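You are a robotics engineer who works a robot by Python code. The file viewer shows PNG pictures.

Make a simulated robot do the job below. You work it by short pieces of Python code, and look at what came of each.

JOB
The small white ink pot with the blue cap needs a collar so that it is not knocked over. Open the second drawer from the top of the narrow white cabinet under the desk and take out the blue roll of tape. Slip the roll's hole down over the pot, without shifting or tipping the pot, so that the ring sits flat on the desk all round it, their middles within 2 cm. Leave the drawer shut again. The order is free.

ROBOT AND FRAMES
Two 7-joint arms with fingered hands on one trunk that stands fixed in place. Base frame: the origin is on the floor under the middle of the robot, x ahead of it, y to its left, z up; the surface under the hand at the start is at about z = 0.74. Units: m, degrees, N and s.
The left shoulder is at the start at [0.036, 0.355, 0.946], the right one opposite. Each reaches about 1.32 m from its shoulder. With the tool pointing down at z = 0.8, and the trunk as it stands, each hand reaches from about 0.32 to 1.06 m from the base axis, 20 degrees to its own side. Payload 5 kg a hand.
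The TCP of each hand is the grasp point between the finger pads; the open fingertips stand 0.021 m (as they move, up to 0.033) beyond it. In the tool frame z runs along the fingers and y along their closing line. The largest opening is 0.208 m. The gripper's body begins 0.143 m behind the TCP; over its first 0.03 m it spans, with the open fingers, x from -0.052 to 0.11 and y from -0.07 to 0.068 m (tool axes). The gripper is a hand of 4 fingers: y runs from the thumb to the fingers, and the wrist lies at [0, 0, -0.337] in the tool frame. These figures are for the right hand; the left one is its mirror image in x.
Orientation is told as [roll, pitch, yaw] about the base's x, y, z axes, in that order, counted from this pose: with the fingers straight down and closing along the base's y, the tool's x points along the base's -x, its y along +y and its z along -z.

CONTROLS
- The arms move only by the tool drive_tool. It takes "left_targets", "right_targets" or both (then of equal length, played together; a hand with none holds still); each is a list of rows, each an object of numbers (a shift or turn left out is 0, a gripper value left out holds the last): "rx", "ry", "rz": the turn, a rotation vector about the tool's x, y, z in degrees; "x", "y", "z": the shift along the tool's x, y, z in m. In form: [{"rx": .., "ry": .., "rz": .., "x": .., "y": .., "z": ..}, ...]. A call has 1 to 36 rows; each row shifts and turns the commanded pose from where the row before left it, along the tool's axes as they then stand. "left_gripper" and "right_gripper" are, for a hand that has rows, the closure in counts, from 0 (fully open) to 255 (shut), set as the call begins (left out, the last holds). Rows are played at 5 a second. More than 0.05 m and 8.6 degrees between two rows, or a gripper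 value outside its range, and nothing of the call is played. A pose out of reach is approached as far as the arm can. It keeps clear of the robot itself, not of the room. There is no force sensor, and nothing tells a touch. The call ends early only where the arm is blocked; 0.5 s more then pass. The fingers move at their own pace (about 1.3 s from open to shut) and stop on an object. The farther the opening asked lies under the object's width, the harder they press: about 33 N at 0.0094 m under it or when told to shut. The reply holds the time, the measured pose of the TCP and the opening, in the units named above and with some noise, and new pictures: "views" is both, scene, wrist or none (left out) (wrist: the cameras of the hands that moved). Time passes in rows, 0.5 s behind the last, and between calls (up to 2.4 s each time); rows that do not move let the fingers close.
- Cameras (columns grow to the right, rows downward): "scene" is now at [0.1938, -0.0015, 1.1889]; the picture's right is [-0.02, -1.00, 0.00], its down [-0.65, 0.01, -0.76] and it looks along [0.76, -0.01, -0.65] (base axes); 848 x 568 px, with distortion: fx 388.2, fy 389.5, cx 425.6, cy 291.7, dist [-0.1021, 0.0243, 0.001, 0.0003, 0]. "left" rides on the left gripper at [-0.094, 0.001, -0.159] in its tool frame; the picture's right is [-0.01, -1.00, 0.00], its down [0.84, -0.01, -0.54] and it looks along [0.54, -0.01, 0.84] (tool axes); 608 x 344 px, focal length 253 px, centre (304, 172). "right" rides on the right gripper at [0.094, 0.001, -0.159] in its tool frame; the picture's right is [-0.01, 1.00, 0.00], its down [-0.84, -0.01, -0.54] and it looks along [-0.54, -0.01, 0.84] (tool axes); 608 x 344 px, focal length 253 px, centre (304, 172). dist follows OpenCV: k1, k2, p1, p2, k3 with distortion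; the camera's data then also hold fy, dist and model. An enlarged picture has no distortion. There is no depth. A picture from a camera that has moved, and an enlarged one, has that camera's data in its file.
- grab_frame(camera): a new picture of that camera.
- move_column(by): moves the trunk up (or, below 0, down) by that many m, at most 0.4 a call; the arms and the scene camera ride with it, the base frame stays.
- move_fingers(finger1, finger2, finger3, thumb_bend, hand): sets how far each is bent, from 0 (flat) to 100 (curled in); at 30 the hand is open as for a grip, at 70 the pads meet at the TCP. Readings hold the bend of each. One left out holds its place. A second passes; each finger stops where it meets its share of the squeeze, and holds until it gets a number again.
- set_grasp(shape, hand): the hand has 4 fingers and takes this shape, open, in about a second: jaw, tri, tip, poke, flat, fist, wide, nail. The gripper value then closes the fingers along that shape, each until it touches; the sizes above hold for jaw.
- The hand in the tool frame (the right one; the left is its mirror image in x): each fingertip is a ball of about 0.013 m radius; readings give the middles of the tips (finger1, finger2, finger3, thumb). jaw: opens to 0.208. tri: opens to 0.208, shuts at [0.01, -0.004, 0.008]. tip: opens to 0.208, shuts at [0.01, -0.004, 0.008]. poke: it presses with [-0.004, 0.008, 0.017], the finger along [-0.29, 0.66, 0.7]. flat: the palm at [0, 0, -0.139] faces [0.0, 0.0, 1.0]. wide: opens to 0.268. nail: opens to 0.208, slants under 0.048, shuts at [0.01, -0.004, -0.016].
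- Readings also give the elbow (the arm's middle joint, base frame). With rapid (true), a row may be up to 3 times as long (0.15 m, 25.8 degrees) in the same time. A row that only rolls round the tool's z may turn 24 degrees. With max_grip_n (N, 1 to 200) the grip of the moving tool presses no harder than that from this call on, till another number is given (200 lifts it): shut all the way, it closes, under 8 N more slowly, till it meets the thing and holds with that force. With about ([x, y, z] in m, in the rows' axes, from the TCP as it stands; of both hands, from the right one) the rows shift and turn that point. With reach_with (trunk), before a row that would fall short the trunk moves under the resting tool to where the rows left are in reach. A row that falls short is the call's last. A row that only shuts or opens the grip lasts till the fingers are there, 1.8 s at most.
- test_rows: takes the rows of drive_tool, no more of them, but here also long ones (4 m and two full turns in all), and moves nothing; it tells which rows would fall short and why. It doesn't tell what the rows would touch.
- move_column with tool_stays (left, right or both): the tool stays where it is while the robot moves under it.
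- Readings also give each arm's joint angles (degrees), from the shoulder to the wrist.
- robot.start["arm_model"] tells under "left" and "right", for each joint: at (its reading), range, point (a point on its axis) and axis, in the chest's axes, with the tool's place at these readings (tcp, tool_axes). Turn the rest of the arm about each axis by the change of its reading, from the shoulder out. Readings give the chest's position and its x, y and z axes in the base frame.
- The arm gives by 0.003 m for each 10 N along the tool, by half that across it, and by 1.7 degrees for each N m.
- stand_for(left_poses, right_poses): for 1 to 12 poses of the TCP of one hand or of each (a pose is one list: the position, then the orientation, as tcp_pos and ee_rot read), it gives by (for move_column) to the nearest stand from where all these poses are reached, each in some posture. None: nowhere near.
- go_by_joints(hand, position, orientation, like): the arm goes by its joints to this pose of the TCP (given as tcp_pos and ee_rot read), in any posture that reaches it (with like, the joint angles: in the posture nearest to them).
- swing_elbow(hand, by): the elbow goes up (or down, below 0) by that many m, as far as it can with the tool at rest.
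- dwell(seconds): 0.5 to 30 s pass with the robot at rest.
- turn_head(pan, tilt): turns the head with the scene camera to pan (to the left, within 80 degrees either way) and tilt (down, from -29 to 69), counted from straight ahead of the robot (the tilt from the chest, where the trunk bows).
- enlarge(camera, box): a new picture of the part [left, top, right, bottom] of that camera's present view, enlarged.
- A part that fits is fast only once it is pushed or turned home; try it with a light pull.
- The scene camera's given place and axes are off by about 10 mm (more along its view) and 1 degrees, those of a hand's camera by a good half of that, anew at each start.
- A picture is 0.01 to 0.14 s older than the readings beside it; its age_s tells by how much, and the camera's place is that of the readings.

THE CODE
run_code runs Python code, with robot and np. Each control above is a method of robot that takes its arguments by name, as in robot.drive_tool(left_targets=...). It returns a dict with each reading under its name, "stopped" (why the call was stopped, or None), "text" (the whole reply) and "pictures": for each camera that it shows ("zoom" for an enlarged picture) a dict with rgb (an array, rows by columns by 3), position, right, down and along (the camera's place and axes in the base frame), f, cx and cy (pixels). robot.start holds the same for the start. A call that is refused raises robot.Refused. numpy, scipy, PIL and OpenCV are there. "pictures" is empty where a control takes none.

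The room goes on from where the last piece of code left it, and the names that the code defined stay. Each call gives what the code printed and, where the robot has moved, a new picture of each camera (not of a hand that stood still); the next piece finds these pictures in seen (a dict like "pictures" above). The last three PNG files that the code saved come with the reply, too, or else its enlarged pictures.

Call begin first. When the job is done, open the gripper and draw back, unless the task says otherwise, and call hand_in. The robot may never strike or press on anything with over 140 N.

Request:
begin()

```text
The code runs in /workdir/runs/start0.
time: 0.0
left_tcp_pos: [0.5566, 0.1326, 1.0104]
left_ee_rot: [0.1, 0.0, -7.4]
left_opening: 0.2081
left_shape: jaw
left_bend: [30.0, 30.0, 30.0, 30.0]
left_fingertips: [[-0.029, 0.1177, 0.0081], [0.0277, 0.1172, 0.0082], [0.0285, -0.117, 0.008], [-0.0292, -0.1171, 0.0082]]
left_joint angles: [115.6, 25.7, -69.5, 99.0, -63.4, 114.7, -14.6]
left_elbow: [0.4699, 0.5464, 1.1353]
right_tcp_pos: [0.7912, -0.4866, 0.9606]
right_ee_rot: [0.1, 0.0, -7.7]
right_opening: 0.2079
right_shape: jaw
right_bend: [30.0, 30.0, 30.0, 30.0]
right_fingertips: [[0.0293, 0.1158, 0.0092], [-0.0294, 0.1157, 0.0091], [-0.029, -0.1163, 0.0087], [0.0293, -0.1163, 0.0077]]
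right_joint angles: [114.3, 42.4, -82.5, 70.4, -82.0, 115.2, 128.4]
right_elbow: [0.4106, -0.6726, 1.0923]
trunk travel left (down, up): [-0.325, 0.296]
chest position: [0.0149, 0.0005, 0.9471]
chest axes: [[0.998, 0.0, -0.0626], [0.0, 1.0, 0.0], [0.0626, 0.0, 0.998]]
head pan, tilt: [-1.0, 40.9]
at 0 s; pictures: scene, right, left
```

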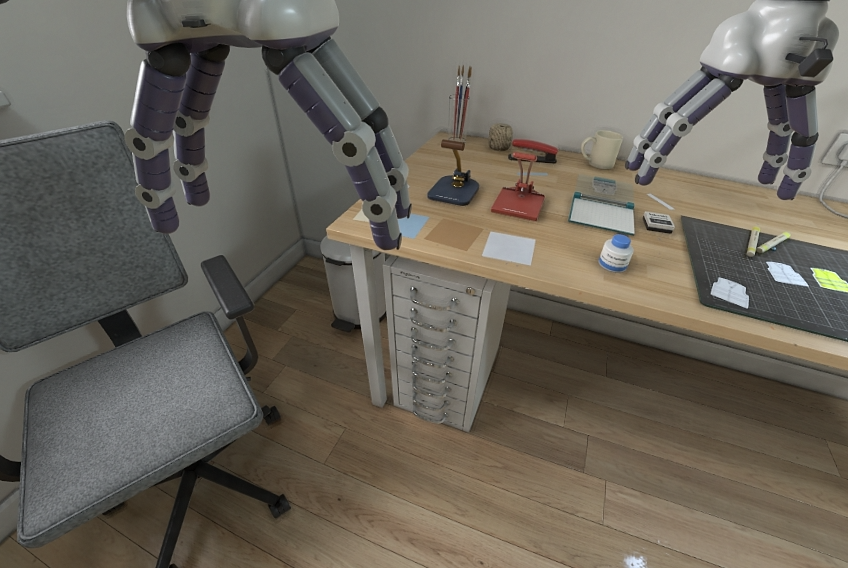

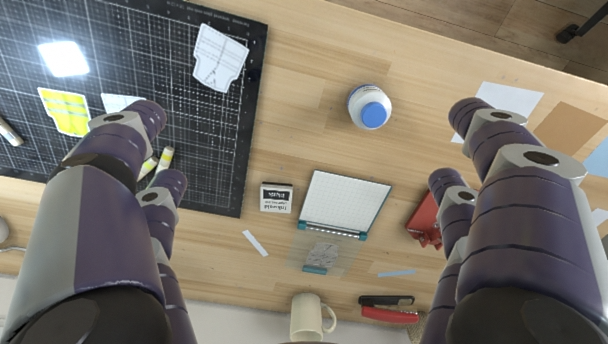

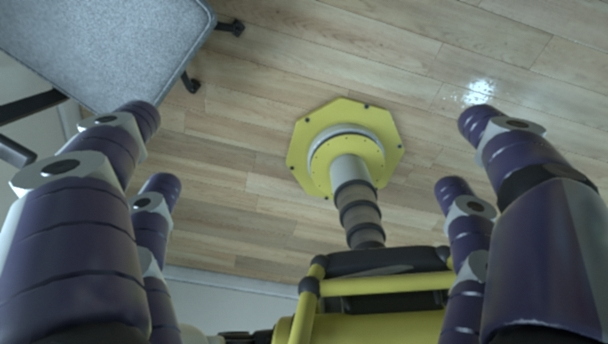

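```python
import json
s=robot.start
for k,v in s.items():
    if k not in ('pictures','text'): print(k, v)
for c,p in s['pictures'].items():
    print(c,{k:v for k,v in p.items() if k!='rgb'})
r=robot.enlarge(camera='scene',box=[340,230,540,440])
z1=r['pictures']['zoom']
print({k:v for k,v in z1.items() if k!='rgb'}, z1['rgb'].shape)
r=robot.enlarge(camera='scene',box=[560,200,680,290])
z2=r['pictures']['zoom']
```

```text
stopped None
time 0.0
left_tcp_pos [0.5566, 0.1326, 1.0104]
left_ee_rot [0.1, 0.0, -7.4]
left_opening 0.2081
left_shape jaw
left_bend [30.0, 30.0, 30.0, 30.0]
left_fingertips [[-0.029, 0.1177, 0.0081], [0.0277, 0.1172, 0.0082], [0.0285, -0.117, 0.008], [-0.0292, -0.1171, 0.0082]]
left_joint angles [115.6, 25.7, -69.5, 99.0, -63.4, 114.7, -14.6]
left_elbow [0.4699, 0.5464, 1.1353]
right_tcp_pos [0.7912, -0.4866, 0.9606]
right_ee_rot [0.1, 0.0, -7.7]
right_opening 0.2079
right_shape jaw
right_bend [30.0, 30.0, 30.0, 30.0]
right_fingertips [[0.0293, 0.1158, 0.0092], [-0.0294, 0.1157, 0.0091], [-0.029, -0.1163, 0.0087], [0.0293, -0.1163, 0.0077]]
right_joint angles [114.3, 42.4, -82.5, 70.4, -82.0, 115.2, 128.4]
right_elbow [0.4106, -0.6726, 1.0923]
trunk travel left (down, up) [-0.325, 0.296]
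chest position [0.0149, 0.0005, 0.9471]
chest axes [[0.998, 0.0, -0.0626], [0.0, 1.0, 0.0], [0.0626, 0.0, 0.998]]
head pan, tilt [-1.0, 40.9]
arm_model {'left': {'at': [115.55, 25.7, -69.51, 98.96, -63.38, 114.7, -14.57], 'range': [[-66.0, 170.0], [-23.0, 147.0], [-147.0, 147.0], [2.0, 144.0], [-164.0, 164.0], [-115.0, 115.0], [-172.0, 172.0]], 'point': [[0.02, 0.2686, 0.0], [0.02, 0.3553, 0.0], [0.1443, 0.4216, 0.0594], [0.4423, 0.5449, 0.2163], [0.4864, 0.4202, 0.2973], [0.514, 0.1319, 0.4331], [0.5174, 0.1319, 0.3782]], 'axis': [[0.0, -1.0, 0.0], [-0.4313, 0.0, 0.9022], [-0.813, -0.4336, -0.3886], [0.5409, -0.3155, -0.7797], [-0.0862, 0.9013, -0.4245], [0.9903, 0.124, 0.0623], [-0.0629, 0.0004, 0.998]], 'slides': [False, False, False, False, False, False, False], 'tcp': [0.5352, 0.1318, 0.0966], 'tool_axes': [[-0.9896, 0.1296, -0.0624], [0.1294, 0.9916, 0.0077], [0.0629, -0.0004, -0.998]]}, 'right': {'at': [114.32, 42.42, -82.51, 70.44, -81.99, 115.16, 128.39], 'range': [[-66.0, 170.0], [-23.0, 147.0], [-147.0, 147.0], [2.0, 144.0], [-164.0, 164.0], [-115.0, 115.0], [-172.0, 172.0]], 'point': [[0.02, -0.2686, 0.0], [0.02, -0.3553, 0.0], [0.1229, -0.4585, 0.0465], [0.3835, -0.6719, 0.1695], [0.5129, -0.6349, 0.2465], [0.7525, -0.4865, 0.3979], [0.7559, -0.4865, 0.343]], 'axis': [[0.0, -1.0, 0.0], [0.4118, 0.0, -0.9113], [0.6727, -0.6746, 0.3039], [-0.4884, -0.0963, 0.8673], [0.749, 0.4637, 0.4733], [-0.5114, 0.8587, -0.032], [0.0628, 0.0002, -0.998]], 'slides': [False, False, False, False, False, False, False], 'tcp': [0.7736, -0.4865, 0.0614], 'tool_axes': [[-0.9893, 0.1316, -0.0622], [0.1314, 0.9913, 0.0085], [0.0628, 0.0002, -0.998]]}}
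scene {'position': array([ 0.1938, -0.0015,  1.1889]), 'right': array([-0.017 , -0.9999,  0.    ]), 'down': array([-0.6544,  0.0111, -0.7561]), 'along': array([ 0.756 , -0.0129, -0.6545]), 'f': 388.2, 'cx': 425.6, 'cy': 291.7, 'fy': 389.5, 'dist': array([-0.1021,  0.0243,  0.001 ,  0.0003,  0.    ]), 'model': 'radial', 'age_s': 0.021}
right {'position': array([ 0.6981, -0.4721,  1.1199]), 'right': array([1.476e-01, 9.891e-01, 6.000e-04]), 'down': array([ 0.8343, -0.1247,  0.537 ]), 'along': array([ 0.5312, -0.0787, -0.8436]), 'f': 252.9, 'cx': 304.0, 'cy': 172.0, 'age_s': 0.043}
left {'position': array([0.6505, 0.1216, 1.1707]), 'right': array([-1.154e-01, -9.934e-01,  9.000e-04]), 'down': array([-0.8364,  0.0977,  0.5393]), 'along': array([-0.5358,  0.0615, -0.8421]), 'f': 252.9, 'cx': 304.0, 'cy': 172.0, 'age_s': 0.043}
{'position': array([ 0.1938, -0.0015,  1.1889]), 'right': array([-0.017 , -0.9999,  0.    ]), 'down': array([-0.6544,  0.0111, -0.7561]), 'along': array([ 0.756 , -0.0129, -0.6545]), 'f': 1040.6, 'cx': 384.2, 'cy': 166.7, 'age_s': 0.021} (572, 848, 3)
at 0 s; pictures: 002_zoom.png, 003_zoom.png
```

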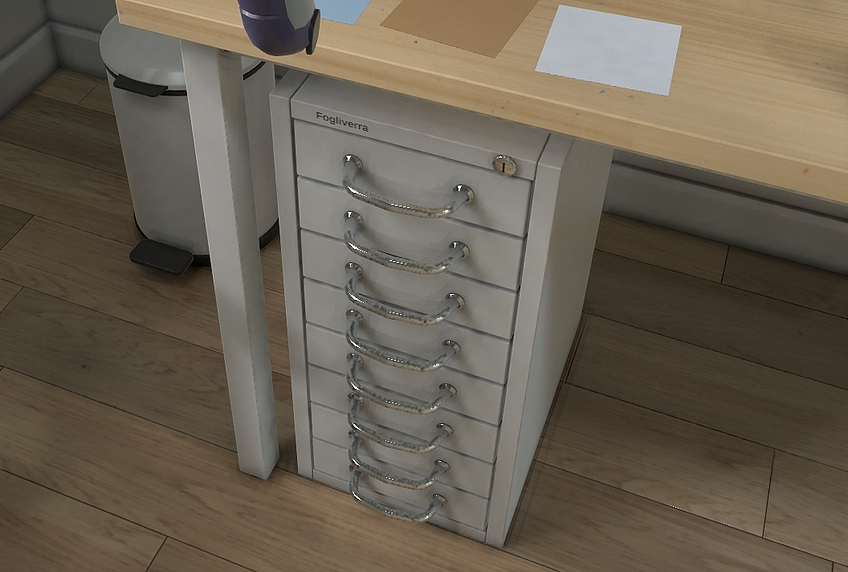

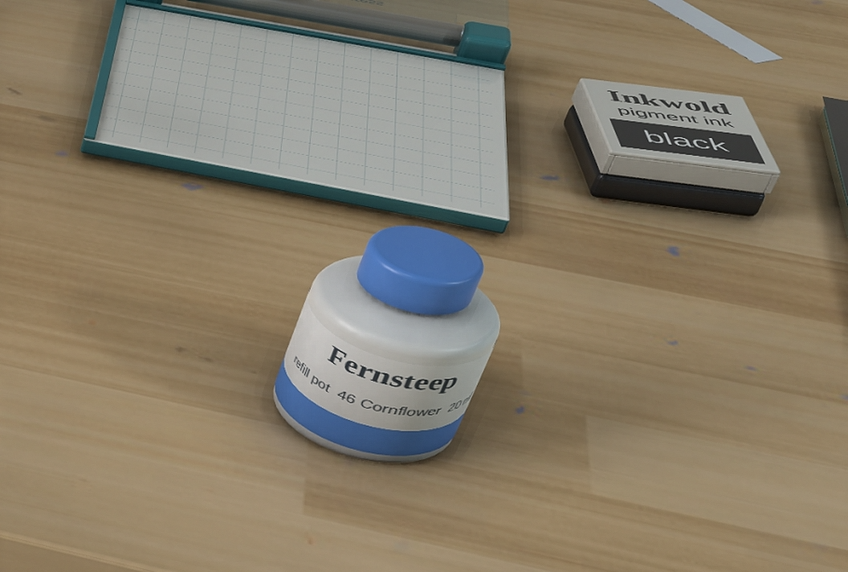

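```python
import cv2
from PIL import Image, ImageDraw
from scipy.spatial.transform import Rotation as Rot
np.set_printoptions(precision=4,suppress=True,linewidth=160)
def ray(p,u,v):
    if 'dist' in p and p.get('dist') is not None:
        K=np.array([[p['f'],0,p['cx']],[0,p.get('fy',p['f']),p['cy']],[0,0,1]])
        xy=cv2.undistortPointsIter(np.array([[[u,v]]],float),K,np.array(p['dist'],float),None,None,(3,50,1e-9))[0,0]
    else:
        xy=np.array([(u-p['cx'])/p['f'],(v-p['cy'])/p['f']])
    d=np.array(p['along'])+xy[0]*np.array(p['right'])+xy[1]*np.array(p['down'])
    return np.array(p['position'],float),d/np.linalg.norm(d)
def onz(p,u,v,z):
    o,d=ray(p,u,v); return o+d*(z-o[2])/d[2]
def onplane(p,u,v,P,n):
    o,d=ray(p,u,v); n=np.array(n,float); return o+d*((np.array(P)-o)@n)/(d@n)
def tri(*obs):
    A=np.zeros((3,3));b=np.zeros(3);rs=[]
    for p,u,v in obs:
        o,d=ray(p,u,v);M=np.eye(3)-np.outer(d,d);A+=M;b+=M@o;rs.append((o,M))
    X=np.linalg.solve(A,b)
    return X,[round(float(np.linalg.norm(M@(X-o))),4) for o,M in rs]
def proj(p,X):
    X=np.atleast_2d(np.array(X,float))-np.array(p['position'])
    c=np.stack([X@np.array(p['right']),X@np.array(p['down']),X@np.array(p['along'])],1)
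    x=c[:,0]/c[:,2];y=c[:,1]/c[:,2]
    if 'dist' in p and p.get('dist') is not None:
        k1,k2,p1,p2,k3=p['dist'];r2=x*x+y*y;f=1+k1*r2+k2*r2**2+k3*r2**3
        x,y=x*f+2*p1*x*y+p2*(r2+2*x*x), y*f+p1*(r2+2*y*y)+2*p2*x*y
    return np.stack([p['cx']+p['f']*x,p['cy']+p.get('fy',p['f'])*y],1)
R0=np.array([[-1,0,0],[0,1,0],[0,0,-1.]])
def R_of(rpy): return Rot.from_euler('xyz',rpy,degrees=True).as_matrix()@R0
def rpy_of(R): return Rot.from_matrix(R@R0.T).as_euler('xyz',degrees=True)
S0=s['pictures']['scene'];Rr0=s['pictures']['right']
print('cap',tri((S0,621,241),(Rr0,374,115)))
print('paper corners',tri((S0,531,265),(Rr0,483,82)), tri((S0,483,256),(Rr0,544,93)))
print('trimmer',tri((S0,634,235),(Rr0,315,170)),tri((S0,569,222),(Rr0,392,185)))
print('mat',tri((S0,700,304),(Rr0,268,25)),tri((S0,682,216),(Rr0,240,217)))
for uv in [(327,229),(500,279),(847,367),(440,133)]:
    print(uv,onz(S0,*uv,0.74))
for uv in [(300,478),(502,548),(585,320),(240,473),(270,480)]:
    print(uv,onz(z1,*uv,0))
r=robot.enlarge(camera='right',box=[320,60,440,150]); z3=r['pictures']['zoom']
```

```text
cap (array([ 0.8291, -0.3978,  0.7747]), [0.0078, 0.0078])
paper corners (array([ 0.8226, -0.2224,  0.7213]), [0.0076, 0.0076]) (array([ 0.8525, -0.1282,  0.7238]), [0.0078, 0.0078])
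trimmer (array([ 0.941 , -0.4941,  0.7185]), [0.0092, 0.0092]) (array([ 0.9918, -0.3529,  0.7236]), [0.0095, 0.0095])
mat (array([ 0.7036, -0.5276,  0.7122]), [0.0049, 0.0049]) (array([ 1.034 , -0.6664,  0.7174]), [0.0102, 0.0102])
(327, 229) [0.9259 0.2027 0.74  ]
(500, 279) [ 0.7457 -0.1481  0.74  ]
(847, 367) [ 0.5223 -0.669   0.74  ]
(440, 133) [ 1.5468 -0.0742  0.74  ]
(300, 478) [0.952  0.0948 0.    ]
(502, 548) [ 0.8502 -0.1572  0.    ]
(585, 320) [ 1.2126 -0.3185  0.    ]
(240, 473) [0.9607 0.1733 0.    ]
(270, 480) [0.9497 0.1335 0.    ]
at 0 s; pictures: 004_zoom.png
```

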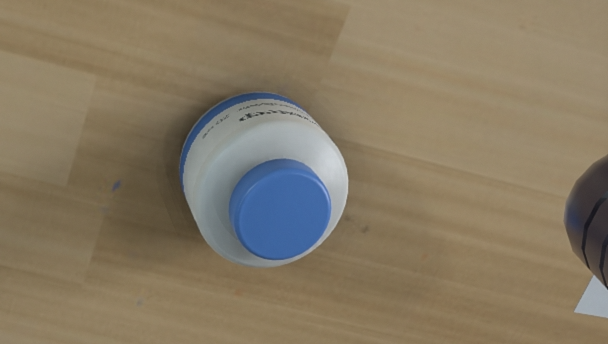

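```python
ST=dict(s)
def upd(r):
    for k,v in r.items():
        if k not in('pictures','text'): ST[k]=v
    return r
def pose(h): return np.array(ST[h+'_tcp_pos'],float),R_of(ST[h+'_ee_rot'])
def rows_to(p0,Ra,p1,Rb,step=0.04,ang=7.5,nmin=1):
    rv=Rot.from_matrix(Ra.T@Rb).as_rotvec()
    n=max(nmin,int(np.ceil(np.linalg.norm(p1-p0)/step)),int(np.ceil(np.degrees(np.linalg.norm(rv))/ang)))
    rows=[];R=Ra.copy();dR=Rot.from_rotvec(rv/n).as_matrix()
    for i in range(n):
        d=R.T@((p1-p0)/n);w=np.degrees(rv/n)
        rows.append(dict(x=float(d[0]),y=float(d[1]),z=float(d[2]),rx=float(w[0]),ry=float(w[1]),rz=float(w[2])))
        R=R@dR
    return rows
def path_rows(h,way,step=0.04,ang=7.5):
    p,R=pose(h);rows=[]
    for q,Q in way:
        q=p if q is None else np.array(q,float);Q=R if Q is None else (np.array(Q) if np.ndim(Q)==2 else R_of(Q))
        rows+=rows_to(p,R,q,Q,step,ang);p,R=q,Q
    return rows
def show(h):
    print(h,'t',ST['time'],'pos',ST[h+'_tcp_pos'],'rot',ST[h+'_ee_rot'],'open',ST[h+'_opening'],'elbow',ST[h+'_elbow'],'q',ST[h+'_joint angles'],'stopped',ST['stopped'])
def go(h,way,step=0.04,ang=7.5,grip=None,views='none',quiet=False,**kw):
    rows=path_rows(h,way,step,ang)
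    for i in range(0,len(rows),36):
        a={h+'_targets':rows[i:i+36]}
        if grip is not None:a[h+'_gripper']=grip
        if views!='none' and i+36>=len(rows):a['views']=views
        r=upd(robot.drive_tool(**a,**kw))
        if r['stopped']:break
    if not quiet or r['stopped']:show(h)
    return r
def test(h,way,step=0.04,ang=7.5):
    rows=path_rows(h,way,step,ang)
    if len(rows)>36: rows=path_rows(h,way,step*4,ang*4)
    r=robot.test_rows(**{h+'_targets':rows});print(r['text']);return r
SH={'left':[],'right':[],'scene':[]}
def snap(c):
    r=upd(robot.grab_frame(camera=c));p=r['pictures'][c];p['st']=dict(ST);SH[c].append(p);return p
p=snap('right');print(robot.grab_frame(camera='right')['text'])
test('right',[([0.75,-0.35,0.98],[0,0,-35]),([0.72,-0.5,0.95],[0,0,30]),([0.85,-0.45,0.93],[0,20,0])])
```

```text
taken
right hand would fall short: row 18 (row 18: joint 3, 6 at its end (1 is at the shoulder); short by 0.009 m and 2.0 degrees; the last pose is in reach with the trunk moved by 0.05 m; with reach_with the robot looks for a place from which the rows are in reach)
right fingertips at the last pose, as now bent (base frame): [[0.82, -0.334, 0.931], [0.874, -0.334, 0.911], [0.875, -0.566, 0.911], [0.821, -0.567, 0.932]]
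at 0 s; pictures: scene
```

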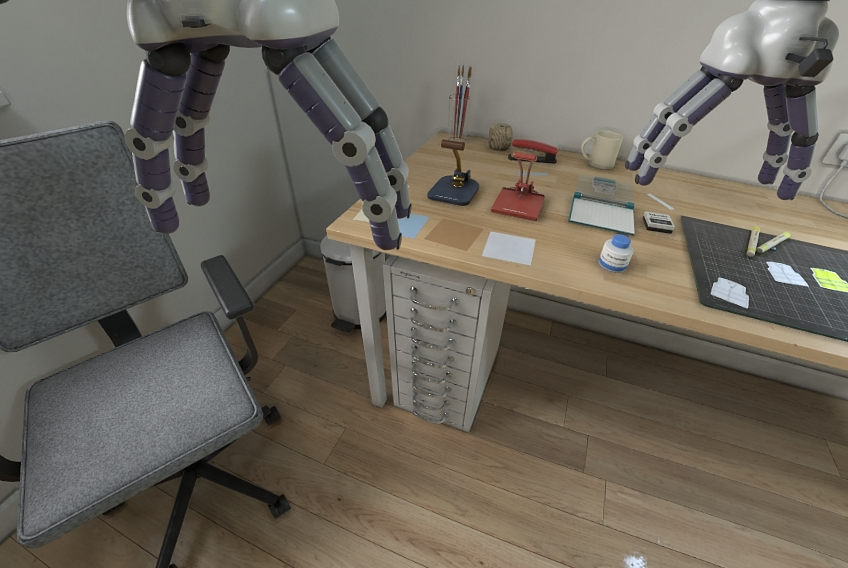

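```python
W=[([0.78,-0.36,0.93],[0,0,-30]),([0.76,-0.25,0.93],[10,-10,-60]),([0.72,-0.42,0.92],[0,-15,-10]),([0.76,-0.55,0.92],[10,-5,30]),([0.84,-0.48,0.92],[0,0,0])]
test('right',W)
```

```text
right hand would fall short: row 8, 9 (row 8: joint 3, 7 at its end (1 is at the shoulder); short by 0.015 m and 5.0 degrees; another posture of the arm reaches the last pose; with reach_with the robot looks for a place from which the rows are in reach)
right fingertips at the last pose, as now bent (base frame): [[0.811, -0.364, 0.911], [0.869, -0.364, 0.911], [0.87, -0.596, 0.911], [0.812, -0.597, 0.912]]
at 0 s; pictures: scene
```

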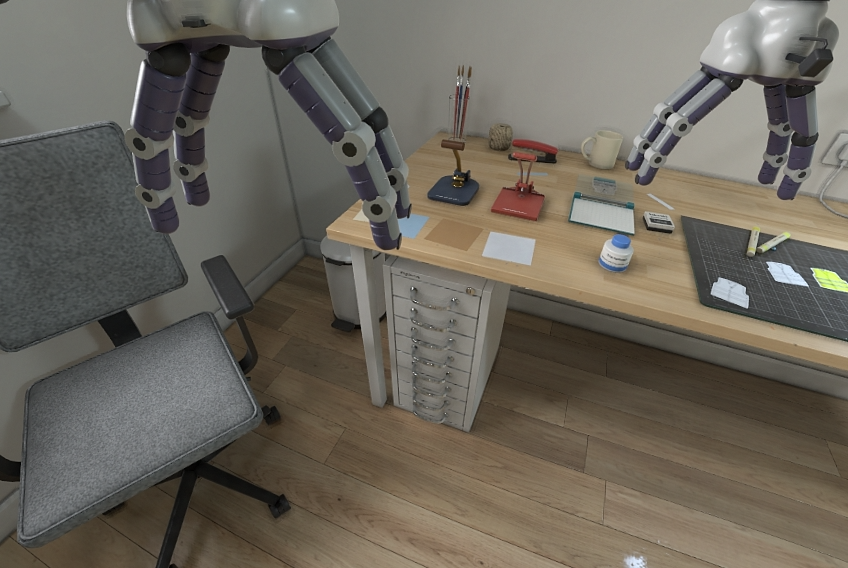

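```python
W=[([0.78,-0.38,0.93],[0,0,-18]),([0.74,-0.30,0.92],[-10,-10,0]),([0.70,-0.44,0.90],[0,-15,10]),([0.78,-0.55,0.92],[10,-5,40]),([0.86,-0.50,0.92],[0,0,75]),([0.84,-0.42,0.89],[0,0,20])]
r=test('right',W)
if 'short' not in r['text']:
    for w in W:
        go('right',[w]);robot.dwell(seconds=0.5);snap('right');snap('scene')
    ims=[p['rgb'] for p in SH['right'][1:]]
    Image.fromarray(np.vstack([np.hstack(ims[i:i+2]) for i in (0,2,4)])).save('cal.png')
```

```text
every row is in reach
right fingertips at the last pose, as now bent (base frame): [[0.773, -0.321, 0.88], [0.828, -0.301, 0.88], [0.908, -0.519, 0.88], [0.854, -0.54, 0.881]]
right t 1.9 pos [0.7813, -0.3801, 0.9298] rot [-0.2, 0.0, -17.7] open 0.2079 elbow [0.4099, -0.6404, 1.1416] q [122.1, 38.3, -98.8, 77.3, -70.1, 103.9, 147.5] stopped None
right t 3.4 pos [0.7405, -0.2976, 0.9206] rot [-10.7, -10.8, 0.2] open 0.2079 elbow [0.4141, -0.617, 1.1727] q [125.4, 34.8, -99.5, 94.6, -78.3, 100.5, 147.7] stopped None
right t 5.2 pos [0.6986, -0.4427, 0.8963] rot [1.4, -14.5, 9.6] open 0.2079 elbow [0.2877, -0.7737, 1.0868] q [123.1, 59.5, -95.2, 105.6, -77.8, 93.0, 127.1] stopped None
right t 7.9 pos [0.7798, -0.5472, 0.9211] rot [9.9, -4.8, 39.9] open 0.2079 elbow [0.365, -0.7174, 1.0909] q [117.7, 49.3, -94.1, 67.1, -69.3, 108.0, 72.1] stopped None
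right t 9.9 pos [0.8602, -0.5028, 0.9213] rot [0.1, 0.2, 75.0] open 0.2079 elbow [0.4332, -0.6327, 1.1139] q [117.1, 37.0, -95.9, 57.9, -78.5, 107.1, 36.5] stopped None
right t 12.6 pos [0.8375, -0.4179, 0.8889] rot [0.0, -0.1, 20.0] open 0.2079 elbow [0.4325, -0.6292, 1.1171] q [117.6, 36.7, -98.6, 68.4, -74.3, 102.3, 101.9] stopped None
at 13 s; pictures: scene, right, cal.png
```

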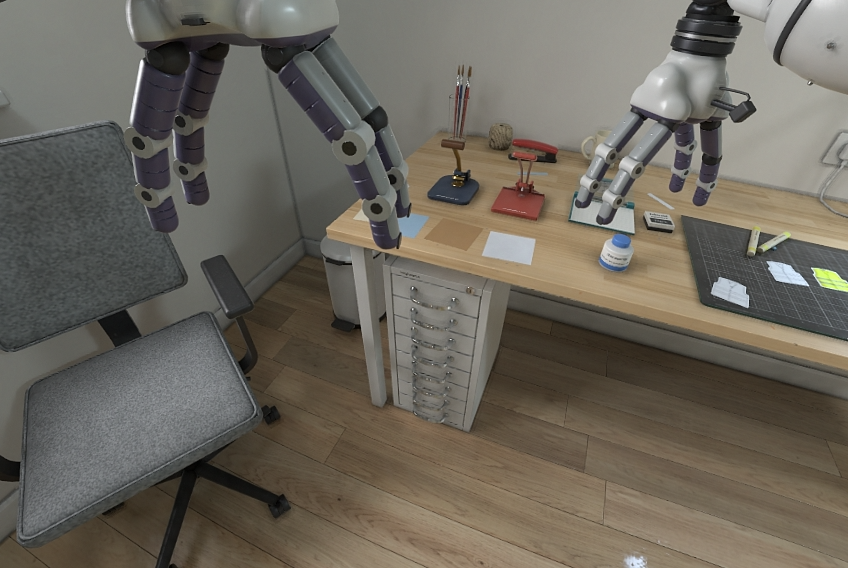

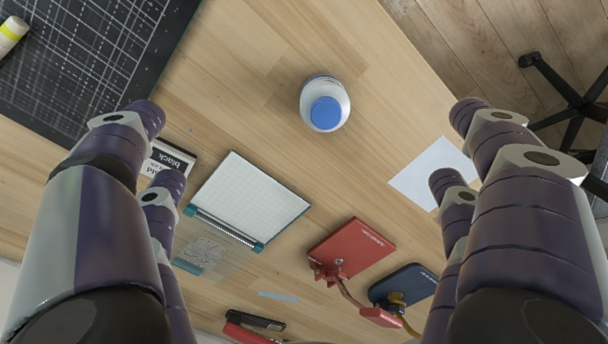

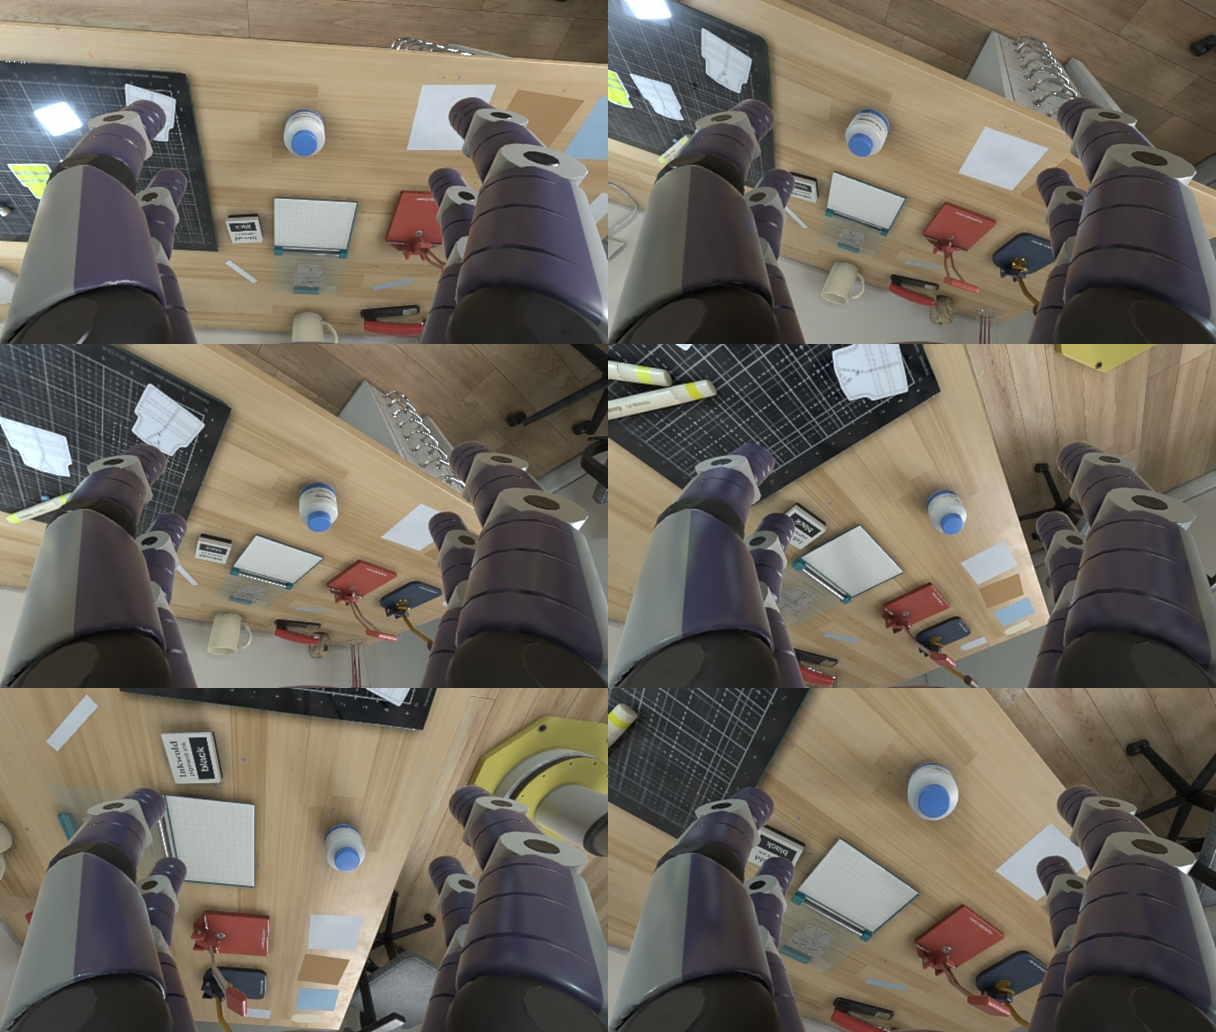

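```python
from scipy.optimize import least_squares
def camR(p):
    M=np.stack([p['right'],p['down'],p['along']],1);U,_,Vt=np.linalg.svd(M);return U@Vt
def corr(p,x):
    q=dict(p);R=camR(p);q['position']=np.array(p['position'])+R@x[:3];R2=R@Rot.from_rotvec(x[3:6]).as_matrix()
    q['right'],q['down'],q['along']=R2[:,0],R2[:,1],R2[:,2];return q
fm=np.ones((344,608),np.uint8)*255
cv2.fillPoly(fm,[np.array([(0,344),(0,290),(40,170),(85,110),(140,92),(172,105),(172,160),(192,175),(185,250),(205,344)]),np.array([(608,344),(608,230),(590,150),(530,108),(470,90),(443,105),(445,162),(422,175),(435,250),(410,344)])],0)
def ortho(p,z,x0=0.55,x1=1.25,y0=-0.8,y1=0.2,res=0.001,mask=None):
    xs=np.arange(x1,x0,-res);ys=np.arange(y1,y0,-res)
    X,Y=np.meshgrid(xs,ys,indexing='ij');P=np.stack([X.ravel(),Y.ravel(),np.full(X.size,z)],1)
    uv=proj(p,P).astype(np.float32);dep=(P-p['position'])@p['along'];uv[dep<0.02]=-100
    mx=uv[:,0].reshape(X.shape);my=uv[:,1].reshape(X.shape)
    im=cv2.remap(p['rgb'],mx,my,cv2.INTER_CUBIC)
    m=cv2.remap(mask if mask is not None else np.full(p['rgb'].shape[:2],255,np.uint8),mx,my,cv2.INTER_NEAREST)
    return im,m,mx,my
def matches(views,masks,z,win=20,search=28,thr=0.8,**kw):
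    O=[ortho(p,z,mask=m,**kw) for p,m in zip(views,masks)]
    G=[cv2.GaussianBlur(cv2.cvtColor(o[0],cv2.COLOR_RGB2GRAY),(0,0),1.0) for o in O]
    M=[cv2.erode(o[1],np.ones((2*win+1,2*win+1),np.uint8),borderValue=0) for o in O]
    out=[]
    for i in range(len(O)):
        pts=cv2.goodFeaturesToTrack(G[i],150,0.01,12,mask=M[i],blockSize=7)
        if pts is None: continue
        for (a,b) in pts[:,0].astype(int):
            T=G[i][b-win:b+win+1,a-win:a+win+1]
            for j in range(len(O)):
                if j==i or M[j][b,a]==0: continue
                w=win+search
                if b-w<0 or a-w<0 or b+w+1>G[j].shape[0] or a+w+1>G[j].shape[1]: continue
                Rm=cv2.matchTemplate(G[j][b-w:b+w+1,a-w:a+w+1],T,cv2.TM_CCOEFF_NORMED)
                _,mv,_,(c,d)=cv2.minMaxLoc(Rm)
                if mv<thr or min(c,d)==0 or max(c,d)==2*search: continue
                sx=0.5*(Rm[d,c-1]-Rm[d,c+1])/(Rm[d,c-1]-2*Rm[d,c]+Rm[d,c+1]-1e-9);sy=0.5*(Rm[d-1,c]-Rm[d+1,c])/(Rm[d-1,c]-2*Rm[d,c]+Rm[d+1,c]-1e-9)
                aa,bb=a+c-search+sx,b+d-search+sy
                f=lambda A:float(cv2.getRectSubPix(A,(1,1),(float(aa),float(bb)))[0,0])
                out.append((i,O[i][2][b,a],O[i][3][b,a],j,f(O[j][2]),f(O[j][3])))
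    return np.array(out)
def rays(p,uv):
    uv=np.array(uv,float)
    if p.get('dist') is not None:
        K=np.array([[p['f'],0,p['cx']],[0,p.get('fy',p['f']),p['cy']],[0,0,1]])
        xy=cv2.undistortPointsIter(uv[:,None,:].copy(),K,np.array(p['dist'],float),None,None,(3,30,1e-9))[:,0]
    else: xy=(uv-[p['cx'],p['cy']])/p['f']
    d=np.array(p['along'])+xy[:,:1]*p['right']+xy[:,1:]*p['down']
    return d/np.linalg.norm(d,axis=1,keepdims=True)
V=SH['right'][:7]
m=matches(V,[fm]*7,0.725)
print(len(m))
def dirs(V,m):
    o1=np.zeros((len(m),3));d1=o1.copy();o2=o1.copy();d2=o1.copy()
    for k,p in enumerate(V):
        a=m[:,0]==k
        if a.any():o1[a]=p['position'];d1[a]=rays(p,m[a,1:3])
        a=m[:,3]==k
        if a.any():o2[a]=p['position'];d2[a]=rays(p,m[a,4:6])
    return o1,d1,o2,d2
def res(x):
    o1,d1,o2,d2=dirs([corr(p,x) for p in V],m)
    P1=o1+d1*((x[6]-o1[:,2])/d1[:,2])[:,None];P2=o2+d2*((x[6]-o2[:,2])/d2[:,2])[:,None]
    return np.r_[(P1-P2)[:,:2].ravel()*1000,x[:3]/0.005,x[3:6]/0.01]
x0=np.r_[np.zeros(6),0.725]
sol=least_squares(res,x0,loss='cauchy',f_scale=1.0,x_scale=0.01)
print(sol.x,np.degrees(sol.x[3:6]),np.median(np.abs(res(x0))),np.median(np.abs(sol.fun)))
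CAL={'right':sol.x[:6].copy()};ZD=sol.x[6]
```

```text
1921
[ 0.0022  0.0058 -0.0041  0.0024 -0.0079  0.0018  0.7414] [ 0.136  -0.4541  0.1027] 4.837862501791523 1.7701116101694336
at 13 s; pictures: none, as the robot has not moved
```

```python
Vc=[corr(p,CAL['right']) for p in V]
m=matches(Vc,[fm]*7,ZD,win=16,search=10,thr=0.85);print(len(m))
def res2(x):
    e=x[7:].reshape(-1,6)
    o1,d1,o2,d2=dirs([corr(corr(p,x),ee) for p,ee in zip(V,e)],m)
    P1=o1+d1*((x[6]-o1[:,2])/d1[:,2])[:,None];P2=o2+d2*((x[6]-o2[:,2])/d2[:,2])[:,None]
    r=(P1-P2)[:,:2].ravel()*1000/0.5
    r=np.sign(r)*np.sqrt(np.log1p(r*r))*0.5
    return np.r_[r,x[:3]/0.005,x[3:6]/0.01,(e[:,:3]/0.0007).ravel(),(e[:,3:]/0.002).ravel()]
sol2=least_squares(res2,np.r_[sol.x,np.zeros(42)],x_scale=0.01)
x=sol2.x;print(x[:7],np.degrees(x[3:6]));print(x[7:].reshape(-1,6)*[1000,1000,1000,57,57,57])
J=sol2.jac;print('sd',np.sqrt(np.diag(np.linalg.inv(J.T@J)))[:7])
CAL['right']=x[:6].copy();ZD=x[6]
Vc=[corr(corr(p,x),e) for p,e in zip(V,x[7:].reshape(-1,6))]
def capc(p):
    hsv=cv2.cvtColor(p['rgb'],cv2.COLOR_RGB2HSV);mk=((hsv[...,0]>100)&(hsv[...,0]<118)&(hsv[...,1]>110)&(hsv[...,2]>130)).astype(np.uint8)
    n,l,st,c=cv2.connectedComponentsWithStats(mk);k=1+np.argmax(st[1:,4]);return c[k],st[k,4]
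cs=[capc(p) for p in Vc];print(cs)
print(tri(*[(p,*c[0]) for p,c in zip(Vc,cs)]))
ims=[ortho(p,ZD,mask=fm) for p in Vc]
acc=sum(o[0].astype(float)*(o[1][...,None]>0) for o in ims)/np.maximum(1,sum((o[1][...,None]>0).astype(float) for o in ims))
Image.fromarray(acc.astype(np.uint8)).save('ortho.png')
```

```text
1747
[-0.0001  0.0039  0.0042  0.0011 -0.0016 -0.0025  0.7404] [ 0.0651 -0.0937 -0.1447]
[[ 1.0984 -0.8588  1.4145 -0.0318  0.1006 -0.072 ]
 [-0.0194 -0.1262  0.1478  0.0053 -0.1322 -0.1077]
 [-0.3009  1.4205 -0.7701  0.1867 -0.1     0.0143]
 [-0.3024  0.8379 -0.1182 -0.01    0.0804  0.0537]
 [-1.3984 -0.6952  0.4843 -0.0532  0.0498  0.0715]
 [ 0.5588  0.1972  0.2284 -0.068   0.0463 -0.0296]
 [ 0.3622 -0.6992 -1.3048 -0.0266 -0.0485  0.0641]]
sd [0.0009 0.0016 0.0031 0.0011 0.0022 0.0025 0.0022]
[(array([373.0393, 114.5052]), np.int32(483)), (array([303.7557, 142.7288]), np.int32(483)), (array([252.3854, 144.6016]), np.int32(384)), (array([318.5634, 177.3805]), np.int32(339)), (array([343.2085, 179.1433]), np.int32(307)), (array([346.3425, 169.5233]), np.int32(365)), (array([325.4234, 112.6731]), np.int32(777))]
(array([ 0.8317, -0.3981,  0.7898]), [0.0008, 0.0004, 0.0006, 0.0006, 0.0006, 0.0024, 0.0006])
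at 13 s; pictures: ortho.png
```

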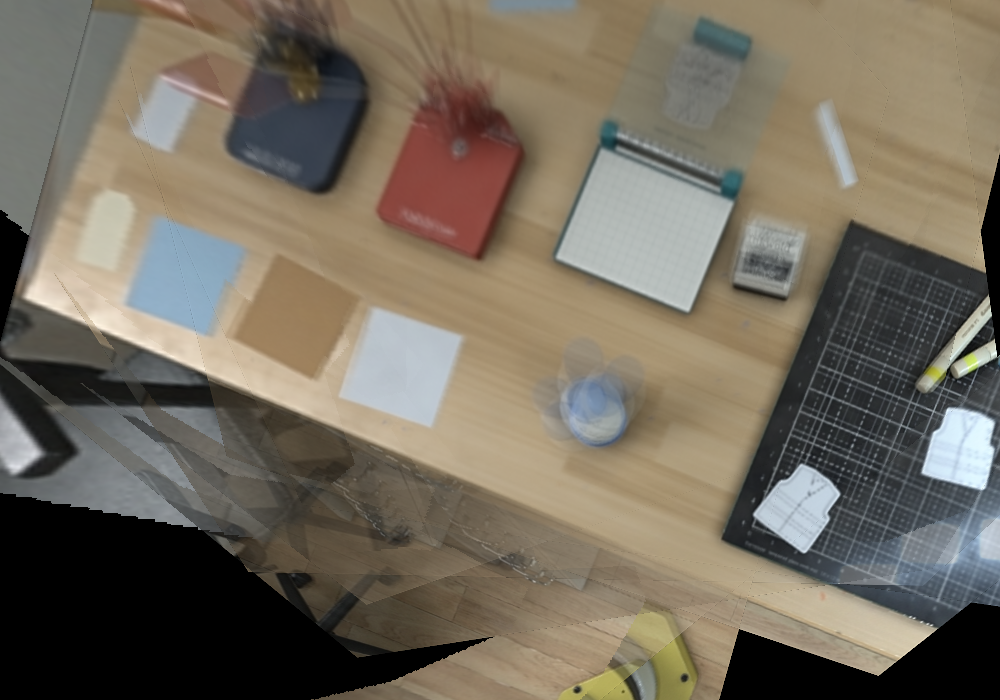

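```python
Sc=SH['scene'][1]
x_s=np.zeros(6)
# initial by hand-picked points
ptsW=[];ptsI=[]
def o2w(a,b,z=None): return np.array([1.25-b*0.001,0.2-a*0.001,ZD if z is None else z])
for (a,b),uv in [((343,398),(483,256)),((432,426),(531,265)),((463,336),(536,238)),((372,308),(489,232)),((723,539),(700,304)),((852,221),(682,216)),((22,295),(327,229))]:
    ptsW.append(o2w(a,b));ptsI.append(uv)
f=lambda x:np.r_[(proj(corr(S0,x),np.array(ptsW))-np.array(ptsI)).ravel(),x[:3]/0.012,x[3:]/0.02]
so=least_squares(f,np.zeros(6),x_scale=0.01);print(so.x,so.fun)
x_s=so.x
sm=np.full((568,848),255,np.uint8);sm[:260,:420]=0;sm[:205,620:]=0
mm=matches([corr(S0,x_s)]+Vc,[sm]+[fm]*7,ZD,win=18,search=10,thr=0.8)
a=mm[(mm[:,0]==0)];b=mm[mm[:,3]==0]
UV=np.r_[a[:,1:3],b[:,4:6]];PW=np.array([onz(Vc[int(r[3])-1],r[4],r[5],ZD) for r in a]+[onz(Vc[int(r[0])-1],r[1],r[2],ZD) for r in b])
print(len(UV))
f=lambda x:np.r_[(proj(corr(S0,x),PW)-UV).ravel(),x[:3]/0.01,x[3:]/0.02]
so=least_squares(f,x_s,x_scale=0.01,loss='cauchy',f_scale=0.4);print(so.x,np.degrees(so.x[3:]),np.median(np.abs(so.fun)))
CAL['scene']=so.x.copy()
S0c=corr(S0,CAL['scene']);z1c=corr(z1,CAL['scene'])
im=Image.fromarray(S0['rgb']).resize((1696,1136),Image.BICUBIC);d=ImageDraw.Draw(im)
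for h in('left','right'):
    p=np.array(s[h+'_tcp_pos']);R=R_of(s[h+'_ee_rot'])
    for t in s[h+'_fingertips']:
        X=p+R@np.array(t);u,v=proj(S0c,X)[0]*2+0.5;rr=2*388*0.013/np.linalg.norm(X-S0c['position'])
        d.ellipse([u-rr,v-rr,u+rr,v+rr],outline='yellow')
im.crop((200,200,1696,600)).save('chk.png')
for uv in [(300,478),(502,548),(585,320),(240,473),(270,480)]:
    print(uv,onz(z1c,*uv,0))
for uv in [(327,229),(500,279),(847,367)]:
    print(uv,onz(S0c,*uv,ZD))
```

```text
[ 0.0208 -0.0193  0.0321  0.0035 -0.0012 -0.011 ] [-0.8216  0.0064 -1.1434 -0.256  -0.8548  1.1466  1.5046 -0.3508  1.7569  0.2471 -2.0949 -0.5392  1.6471 -0.5841  1.7301 -1.6109  2.6731  0.1772 -0.0618
 -0.5511]
442
[ 0.0155 -0.0246  0.0225 -0.0048 -0.005  -0.0085] [-0.2725 -0.2871 -0.4849] 0.30305253411114563
(300, 478) [0.9781 0.0822 0.    ]
(502, 548) [ 0.8794 -0.1709 -0.    ]
(585, 320) [ 1.2426 -0.3286  0.    ]
(240, 473) [0.9859 0.1607 0.    ]
(270, 480) [0.9754 0.1208 0.    ]
(327, 229) [0.9534 0.1917 0.7404]
(500, 279) [ 0.7792 -0.1607  0.7404]
(847, 367) [ 0.5621 -0.6891  0.7404]
at 13 s; pictures: chk.png
```

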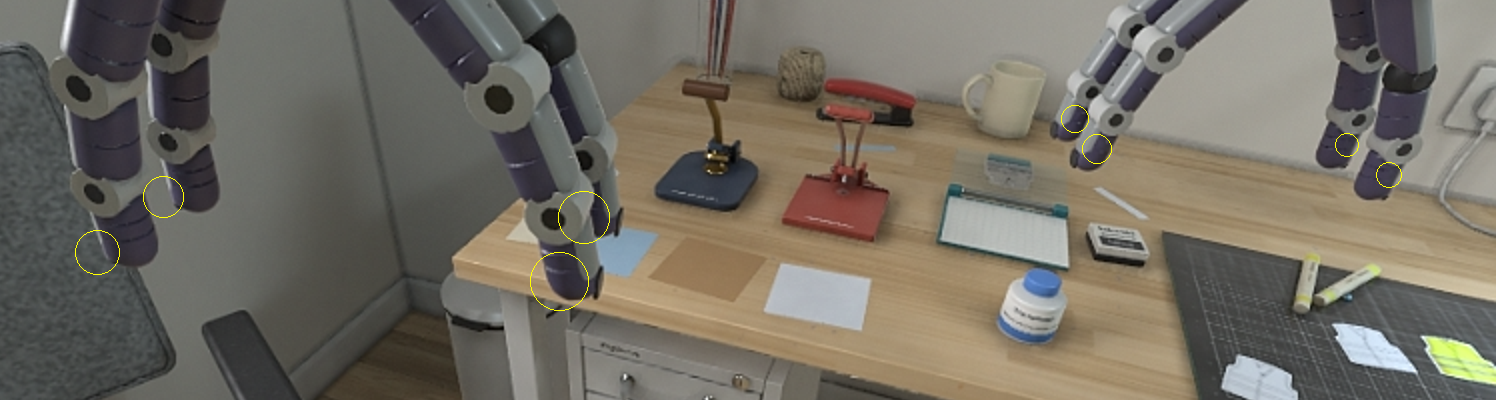

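```python
def tipsW(st,h):
    p=np.array(st[h+'_tcp_pos']);R=R_of(st[h+'_ee_rot']);return np.array([p+R@np.array(t) for t in st[h+'_fingertips']])
def overlay(p,pts,rad=0.013,k=2,col='yellow',im=None):
    if im is None: im=Image.fromarray(p['rgb']).resize((p['rgb'].shape[1]*k,p['rgb'].shape[0]*k),Image.BICUBIC)
    d=ImageDraw.Draw(im)
    for X in pts:
        u,v=(proj(p,X)[0]+0.5)*k-0.5;rr=k*p['f']*rad/((X-p['position'])@p['along'])
        d.ellipse([u-rr,v-rr,u+rr,v+rr],outline=col)
    return im
im=overlay(S0,np.r_[tipsW(s,'left'),tipsW(s,'right')]);im.crop((200,200,1696,600)).save('chk.png')
im=overlay(Rr0,tipsW(s,'right'));im=overlay(corr(Rr0,CAL['right']),tipsW(s,'right'),im=im,col='red');im.save('chk2.png')
L0=s['pictures']['left'];overlay(L0,tipsW(s,'left')).save('chk3.png')
for p in SH['scene']: print(p['position'],p['along'],p['st']['chest position'])
for p in SH['right']:
    R=R_of(p['st']['right_ee_rot']);print(R.T@(p['position']-p['st']['right_tcp_pos']),R.T@p['along'],R.T@p['right'])
```

```text
[ 0.1939 -0.0016  1.1888] [ 0.7559 -0.0128 -0.6545] [0.0151, 0.0005, 0.947]
[ 0.1938 -0.0015  1.189 ] [ 0.7559 -0.0128 -0.6545] [0.015, 0.0003, 0.9471]
[ 0.1937 -0.0016  1.1894] [ 0.7559 -0.0129 -0.6545] [0.0148, 0.0003, 0.9476]
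[ 0.1935 -0.0016  1.1904] [ 0.7559 -0.0129 -0.6545] [0.0156, -0.0003, 0.9495]
[ 0.1937 -0.0015  1.1897] [ 0.7559 -0.0128 -0.6546] [0.0161, -0.0005, 0.9473]
[ 0.1941 -0.0016  1.1879] [ 0.7559 -0.0128 -0.6545] [0.0158, -0.0007, 0.9456]
[ 0.0942  0.0022 -0.1593] [-0.537  -0.0083  0.8436] [-0.0137  1.      0.0011]
[ 0.0952  0.0035 -0.1582] [-0.5369 -0.0092  0.8435] [-0.0169  0.9999  0.0001]
[ 0.0927  0.0005 -0.1574] [-0.5304  0.0018  0.8478] [-0.0162  0.9998 -0.0122]
[ 0.0946  0.0046 -0.1579] [-0.5368 -0.0171  0.8435] [-0.0154  0.9998  0.0104]
[ 0.0939  0.0016 -0.1589] [-0.5394 -0.0077  0.8421] [-0.0141  0.9999 -0.    ]
[ 0.0943  0.0026 -0.1583] [-0.5389 -0.0104  0.8423] [-0.0138  0.9999  0.0033]
[ 0.0929 -0.0002 -0.1578] [-0.5386 -0.0044  0.8426] [-0.0108  1.     -0.0017]
at 13 s; pictures: chk.png, chk2.png, chk3.png
```

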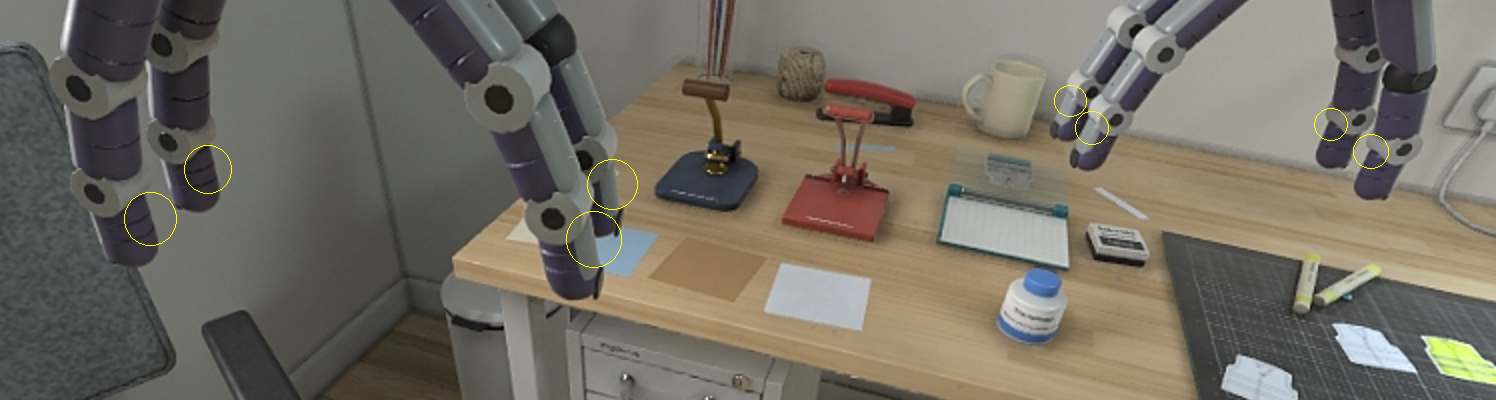

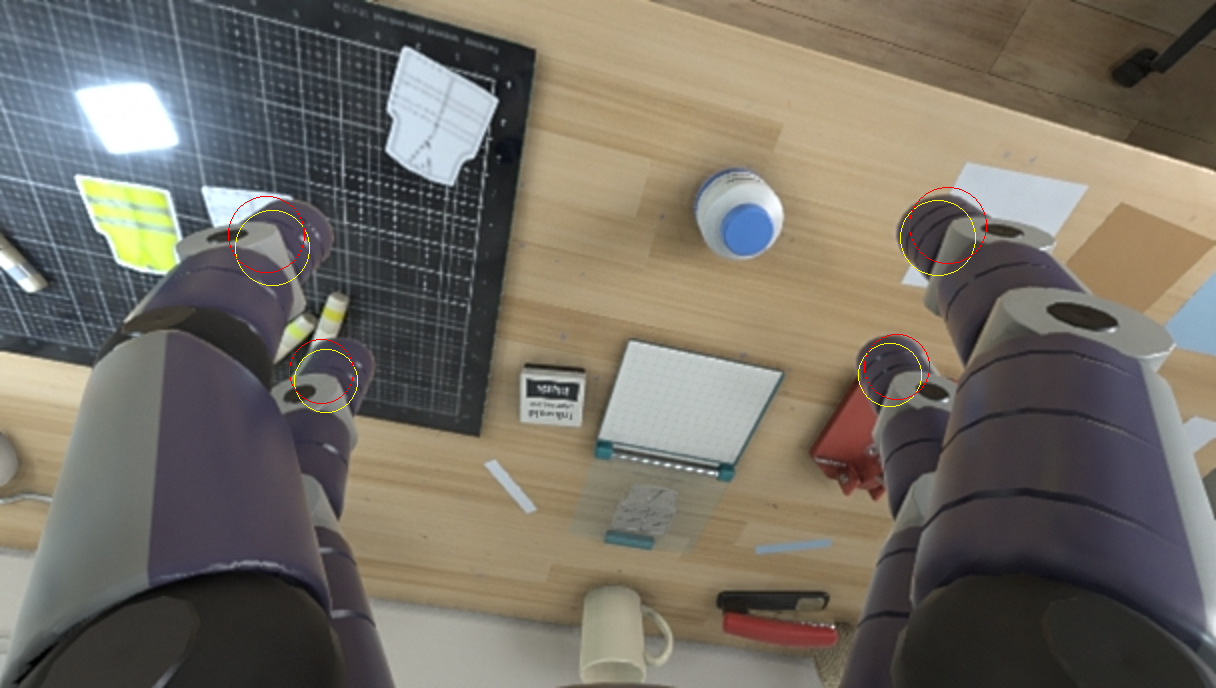

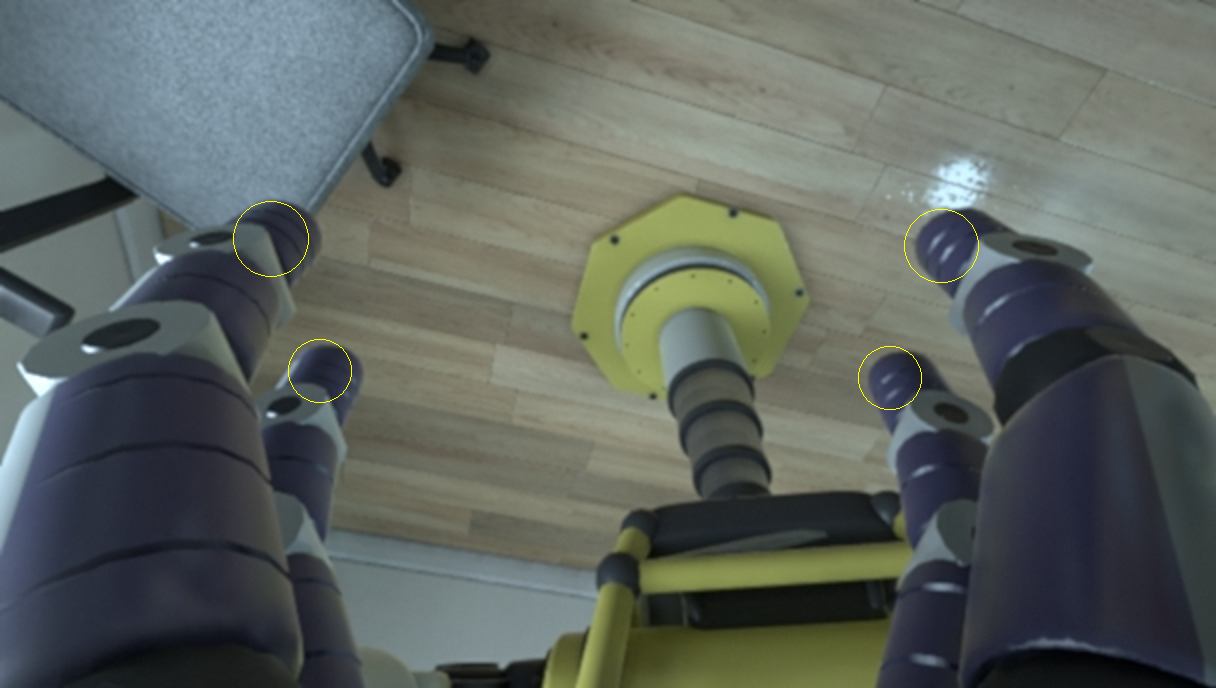

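```python
tipS=(np.array([(130,238),(193,188),(571,270),(600,212),(1065,125),(1087,154),(1335,152),(1372,183)])+200)/2-0.25
TW=np.r_[tipsW(s,'left'),tipsW(s,'right')]
def assign(p,W,uv):
    from scipy.optimize import linear_sum_assignment
    q=proj(p,W);q=q+(uv.mean(0)-q.mean(0));i,j=linear_sum_assignment(np.linalg.norm(q[:,None]-uv[None],axis=2));return uv[j]
tipS=assign(S0,TW,tipS)
tipR=assign(Rr0,tipsW(s,'right'),np.array([(296,237),(934,230),(342,369),(889,366)])/2-0.25)
mS=mm[(mm[:,0]==0)|(mm[:,3]==0)]
mA=np.r_[mS,m+[1,0,0,1,0,0]]
def res3(x):
    e=x[13:].reshape(-1,6)
    VV=[corr(S0,x[7:13])]+[corr(corr(p,x),ee) for p,ee in zip(V,e)]
    o1,d1,o2,d2=dirs(VV,mA)
    P1=o1+d1*((x[6]-o1[:,2])/d1[:,2])[:,None];P2=o2+d2*((x[6]-o2[:,2])/d2[:,2])[:,None]
    r=(P1-P2)[:,:2].ravel()*1000/0.5*(0.36/(1.10-x[6]))
    r=np.sign(r)*np.sqrt(np.log1p(r*r))*0.3
    return np.r_[r,x[:3]/0.005,x[3:6]/0.01,x[7:10]/0.012,x[10:13]/0.02,(e[:,:3]/0.0005).ravel(),(e[:,3:]/0.0015).ravel(),((proj(VV[0],TW)-tipS)/2).ravel(),((proj(corr(Rr0,x),tipsW(s,'right'))-tipR)/2).ravel()]
sol3=least_squares(res3,np.r_[sol2.x[:7],CAL['scene'],sol2.x[7:]],x_scale=0.01)
x=sol3.x;print('right',x[:3],np.degrees(x[3:6]),'z',x[6],'scene',x[7:10],np.degrees(x[10:13]));print(x[13:].reshape(-1,6)*[1000,1000,1000,57,57,57])
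print(sol3.fun[-24:]*2)
J=sol3.jac;print('sd',np.sqrt(np.diag(np.linalg.inv(J.T@J)))[:13])
CAL['right']=x[:6].copy();ZD=x[6];CAL['scene']=x[7:13].copy()
Vc=[corr(corr(p,x),e) for p,e in zip(V,x[13:].reshape(-1,6))]
print(tri(*[(p,*c[0]) for p,c in zip(Vc,cs)]))
S0c=corr(S0,CAL['scene']);z1c=corr(z1,CAL['scene'])
for uv in [(300,478),(502,548),(585,320),(240,473),(270,480)]:
    print(uv,onz(z1c,*uv,0))
for uv in [(327,229),(500,279),(847,367)]:
    print(uv,onz(S0c,*uv,ZD))
```

```text
right [-0.002   0.0044 -0.0061] [-0.1432 -0.0528 -0.2948] z 0.7432187565005165 scene [ 0.0127 -0.0141  0.0047] [ 0.2227 -0.4479 -0.9377]
[[ 0.1446  0.1618  0.9694 -0.0667  0.055  -0.0324]
 [-0.2014  0.1766  0.1156 -0.0166 -0.0681 -0.0295]
 [-0.0219  0.275  -0.5091  0.0501 -0.0454  0.0012]
 [ 0.0596  0.3886  0.2291 -0.0167  0.031  -0.0124]
 [-0.2844 -0.8078 -0.6793  0.0452  0.0075  0.0536]
 [ 0.2793  0.1363  0.2848  0.0127  0.0785 -0.0631]
 [ 0.4102 -0.1052 -0.3018 -0.0339 -0.0044  0.0784]]
[-0.0779  0.4185  0.9145  0.9434  1.3063 -0.0258 -1.6919 -0.373   2.3934 -0.8277  2.9522 -0.5781  0.4018 -0.5694  1.8184 -1.4874  0.051  -0.0507 -0.9523
 -0.9452 -1.2895 -1.0922 -2.8392 -0.3082]
sd [0.0007 0.0006 0.0008 0.0012 0.0017 0.0019 0.0008 0.0018 0.0011 0.0015 0.0011 0.0021 0.0014]
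(array([ 0.8309, -0.3994,  0.7931]), [0.0009, 0.0003, 0.0003, 0.0003, 0.0001, 0.0014, 0.0004])
(300, 478) [0.9736 0.0866 0.    ]
(502, 548) [ 0.8761 -0.1693 -0.    ]
(585, 320) [ 1.2468 -0.3267  0.    ]
(240, 473) [0.9807 0.1658 0.    ]
(270, 480) [0.9705 0.1256 0.    ]
(327, 229) [0.9458 0.2013 0.7432]
(500, 279) [ 0.7717 -0.1575  0.7432]
(847, 367) [ 0.5558 -0.6955  0.7432]
at 13 s; pictures: none, as the robot has not moved
```

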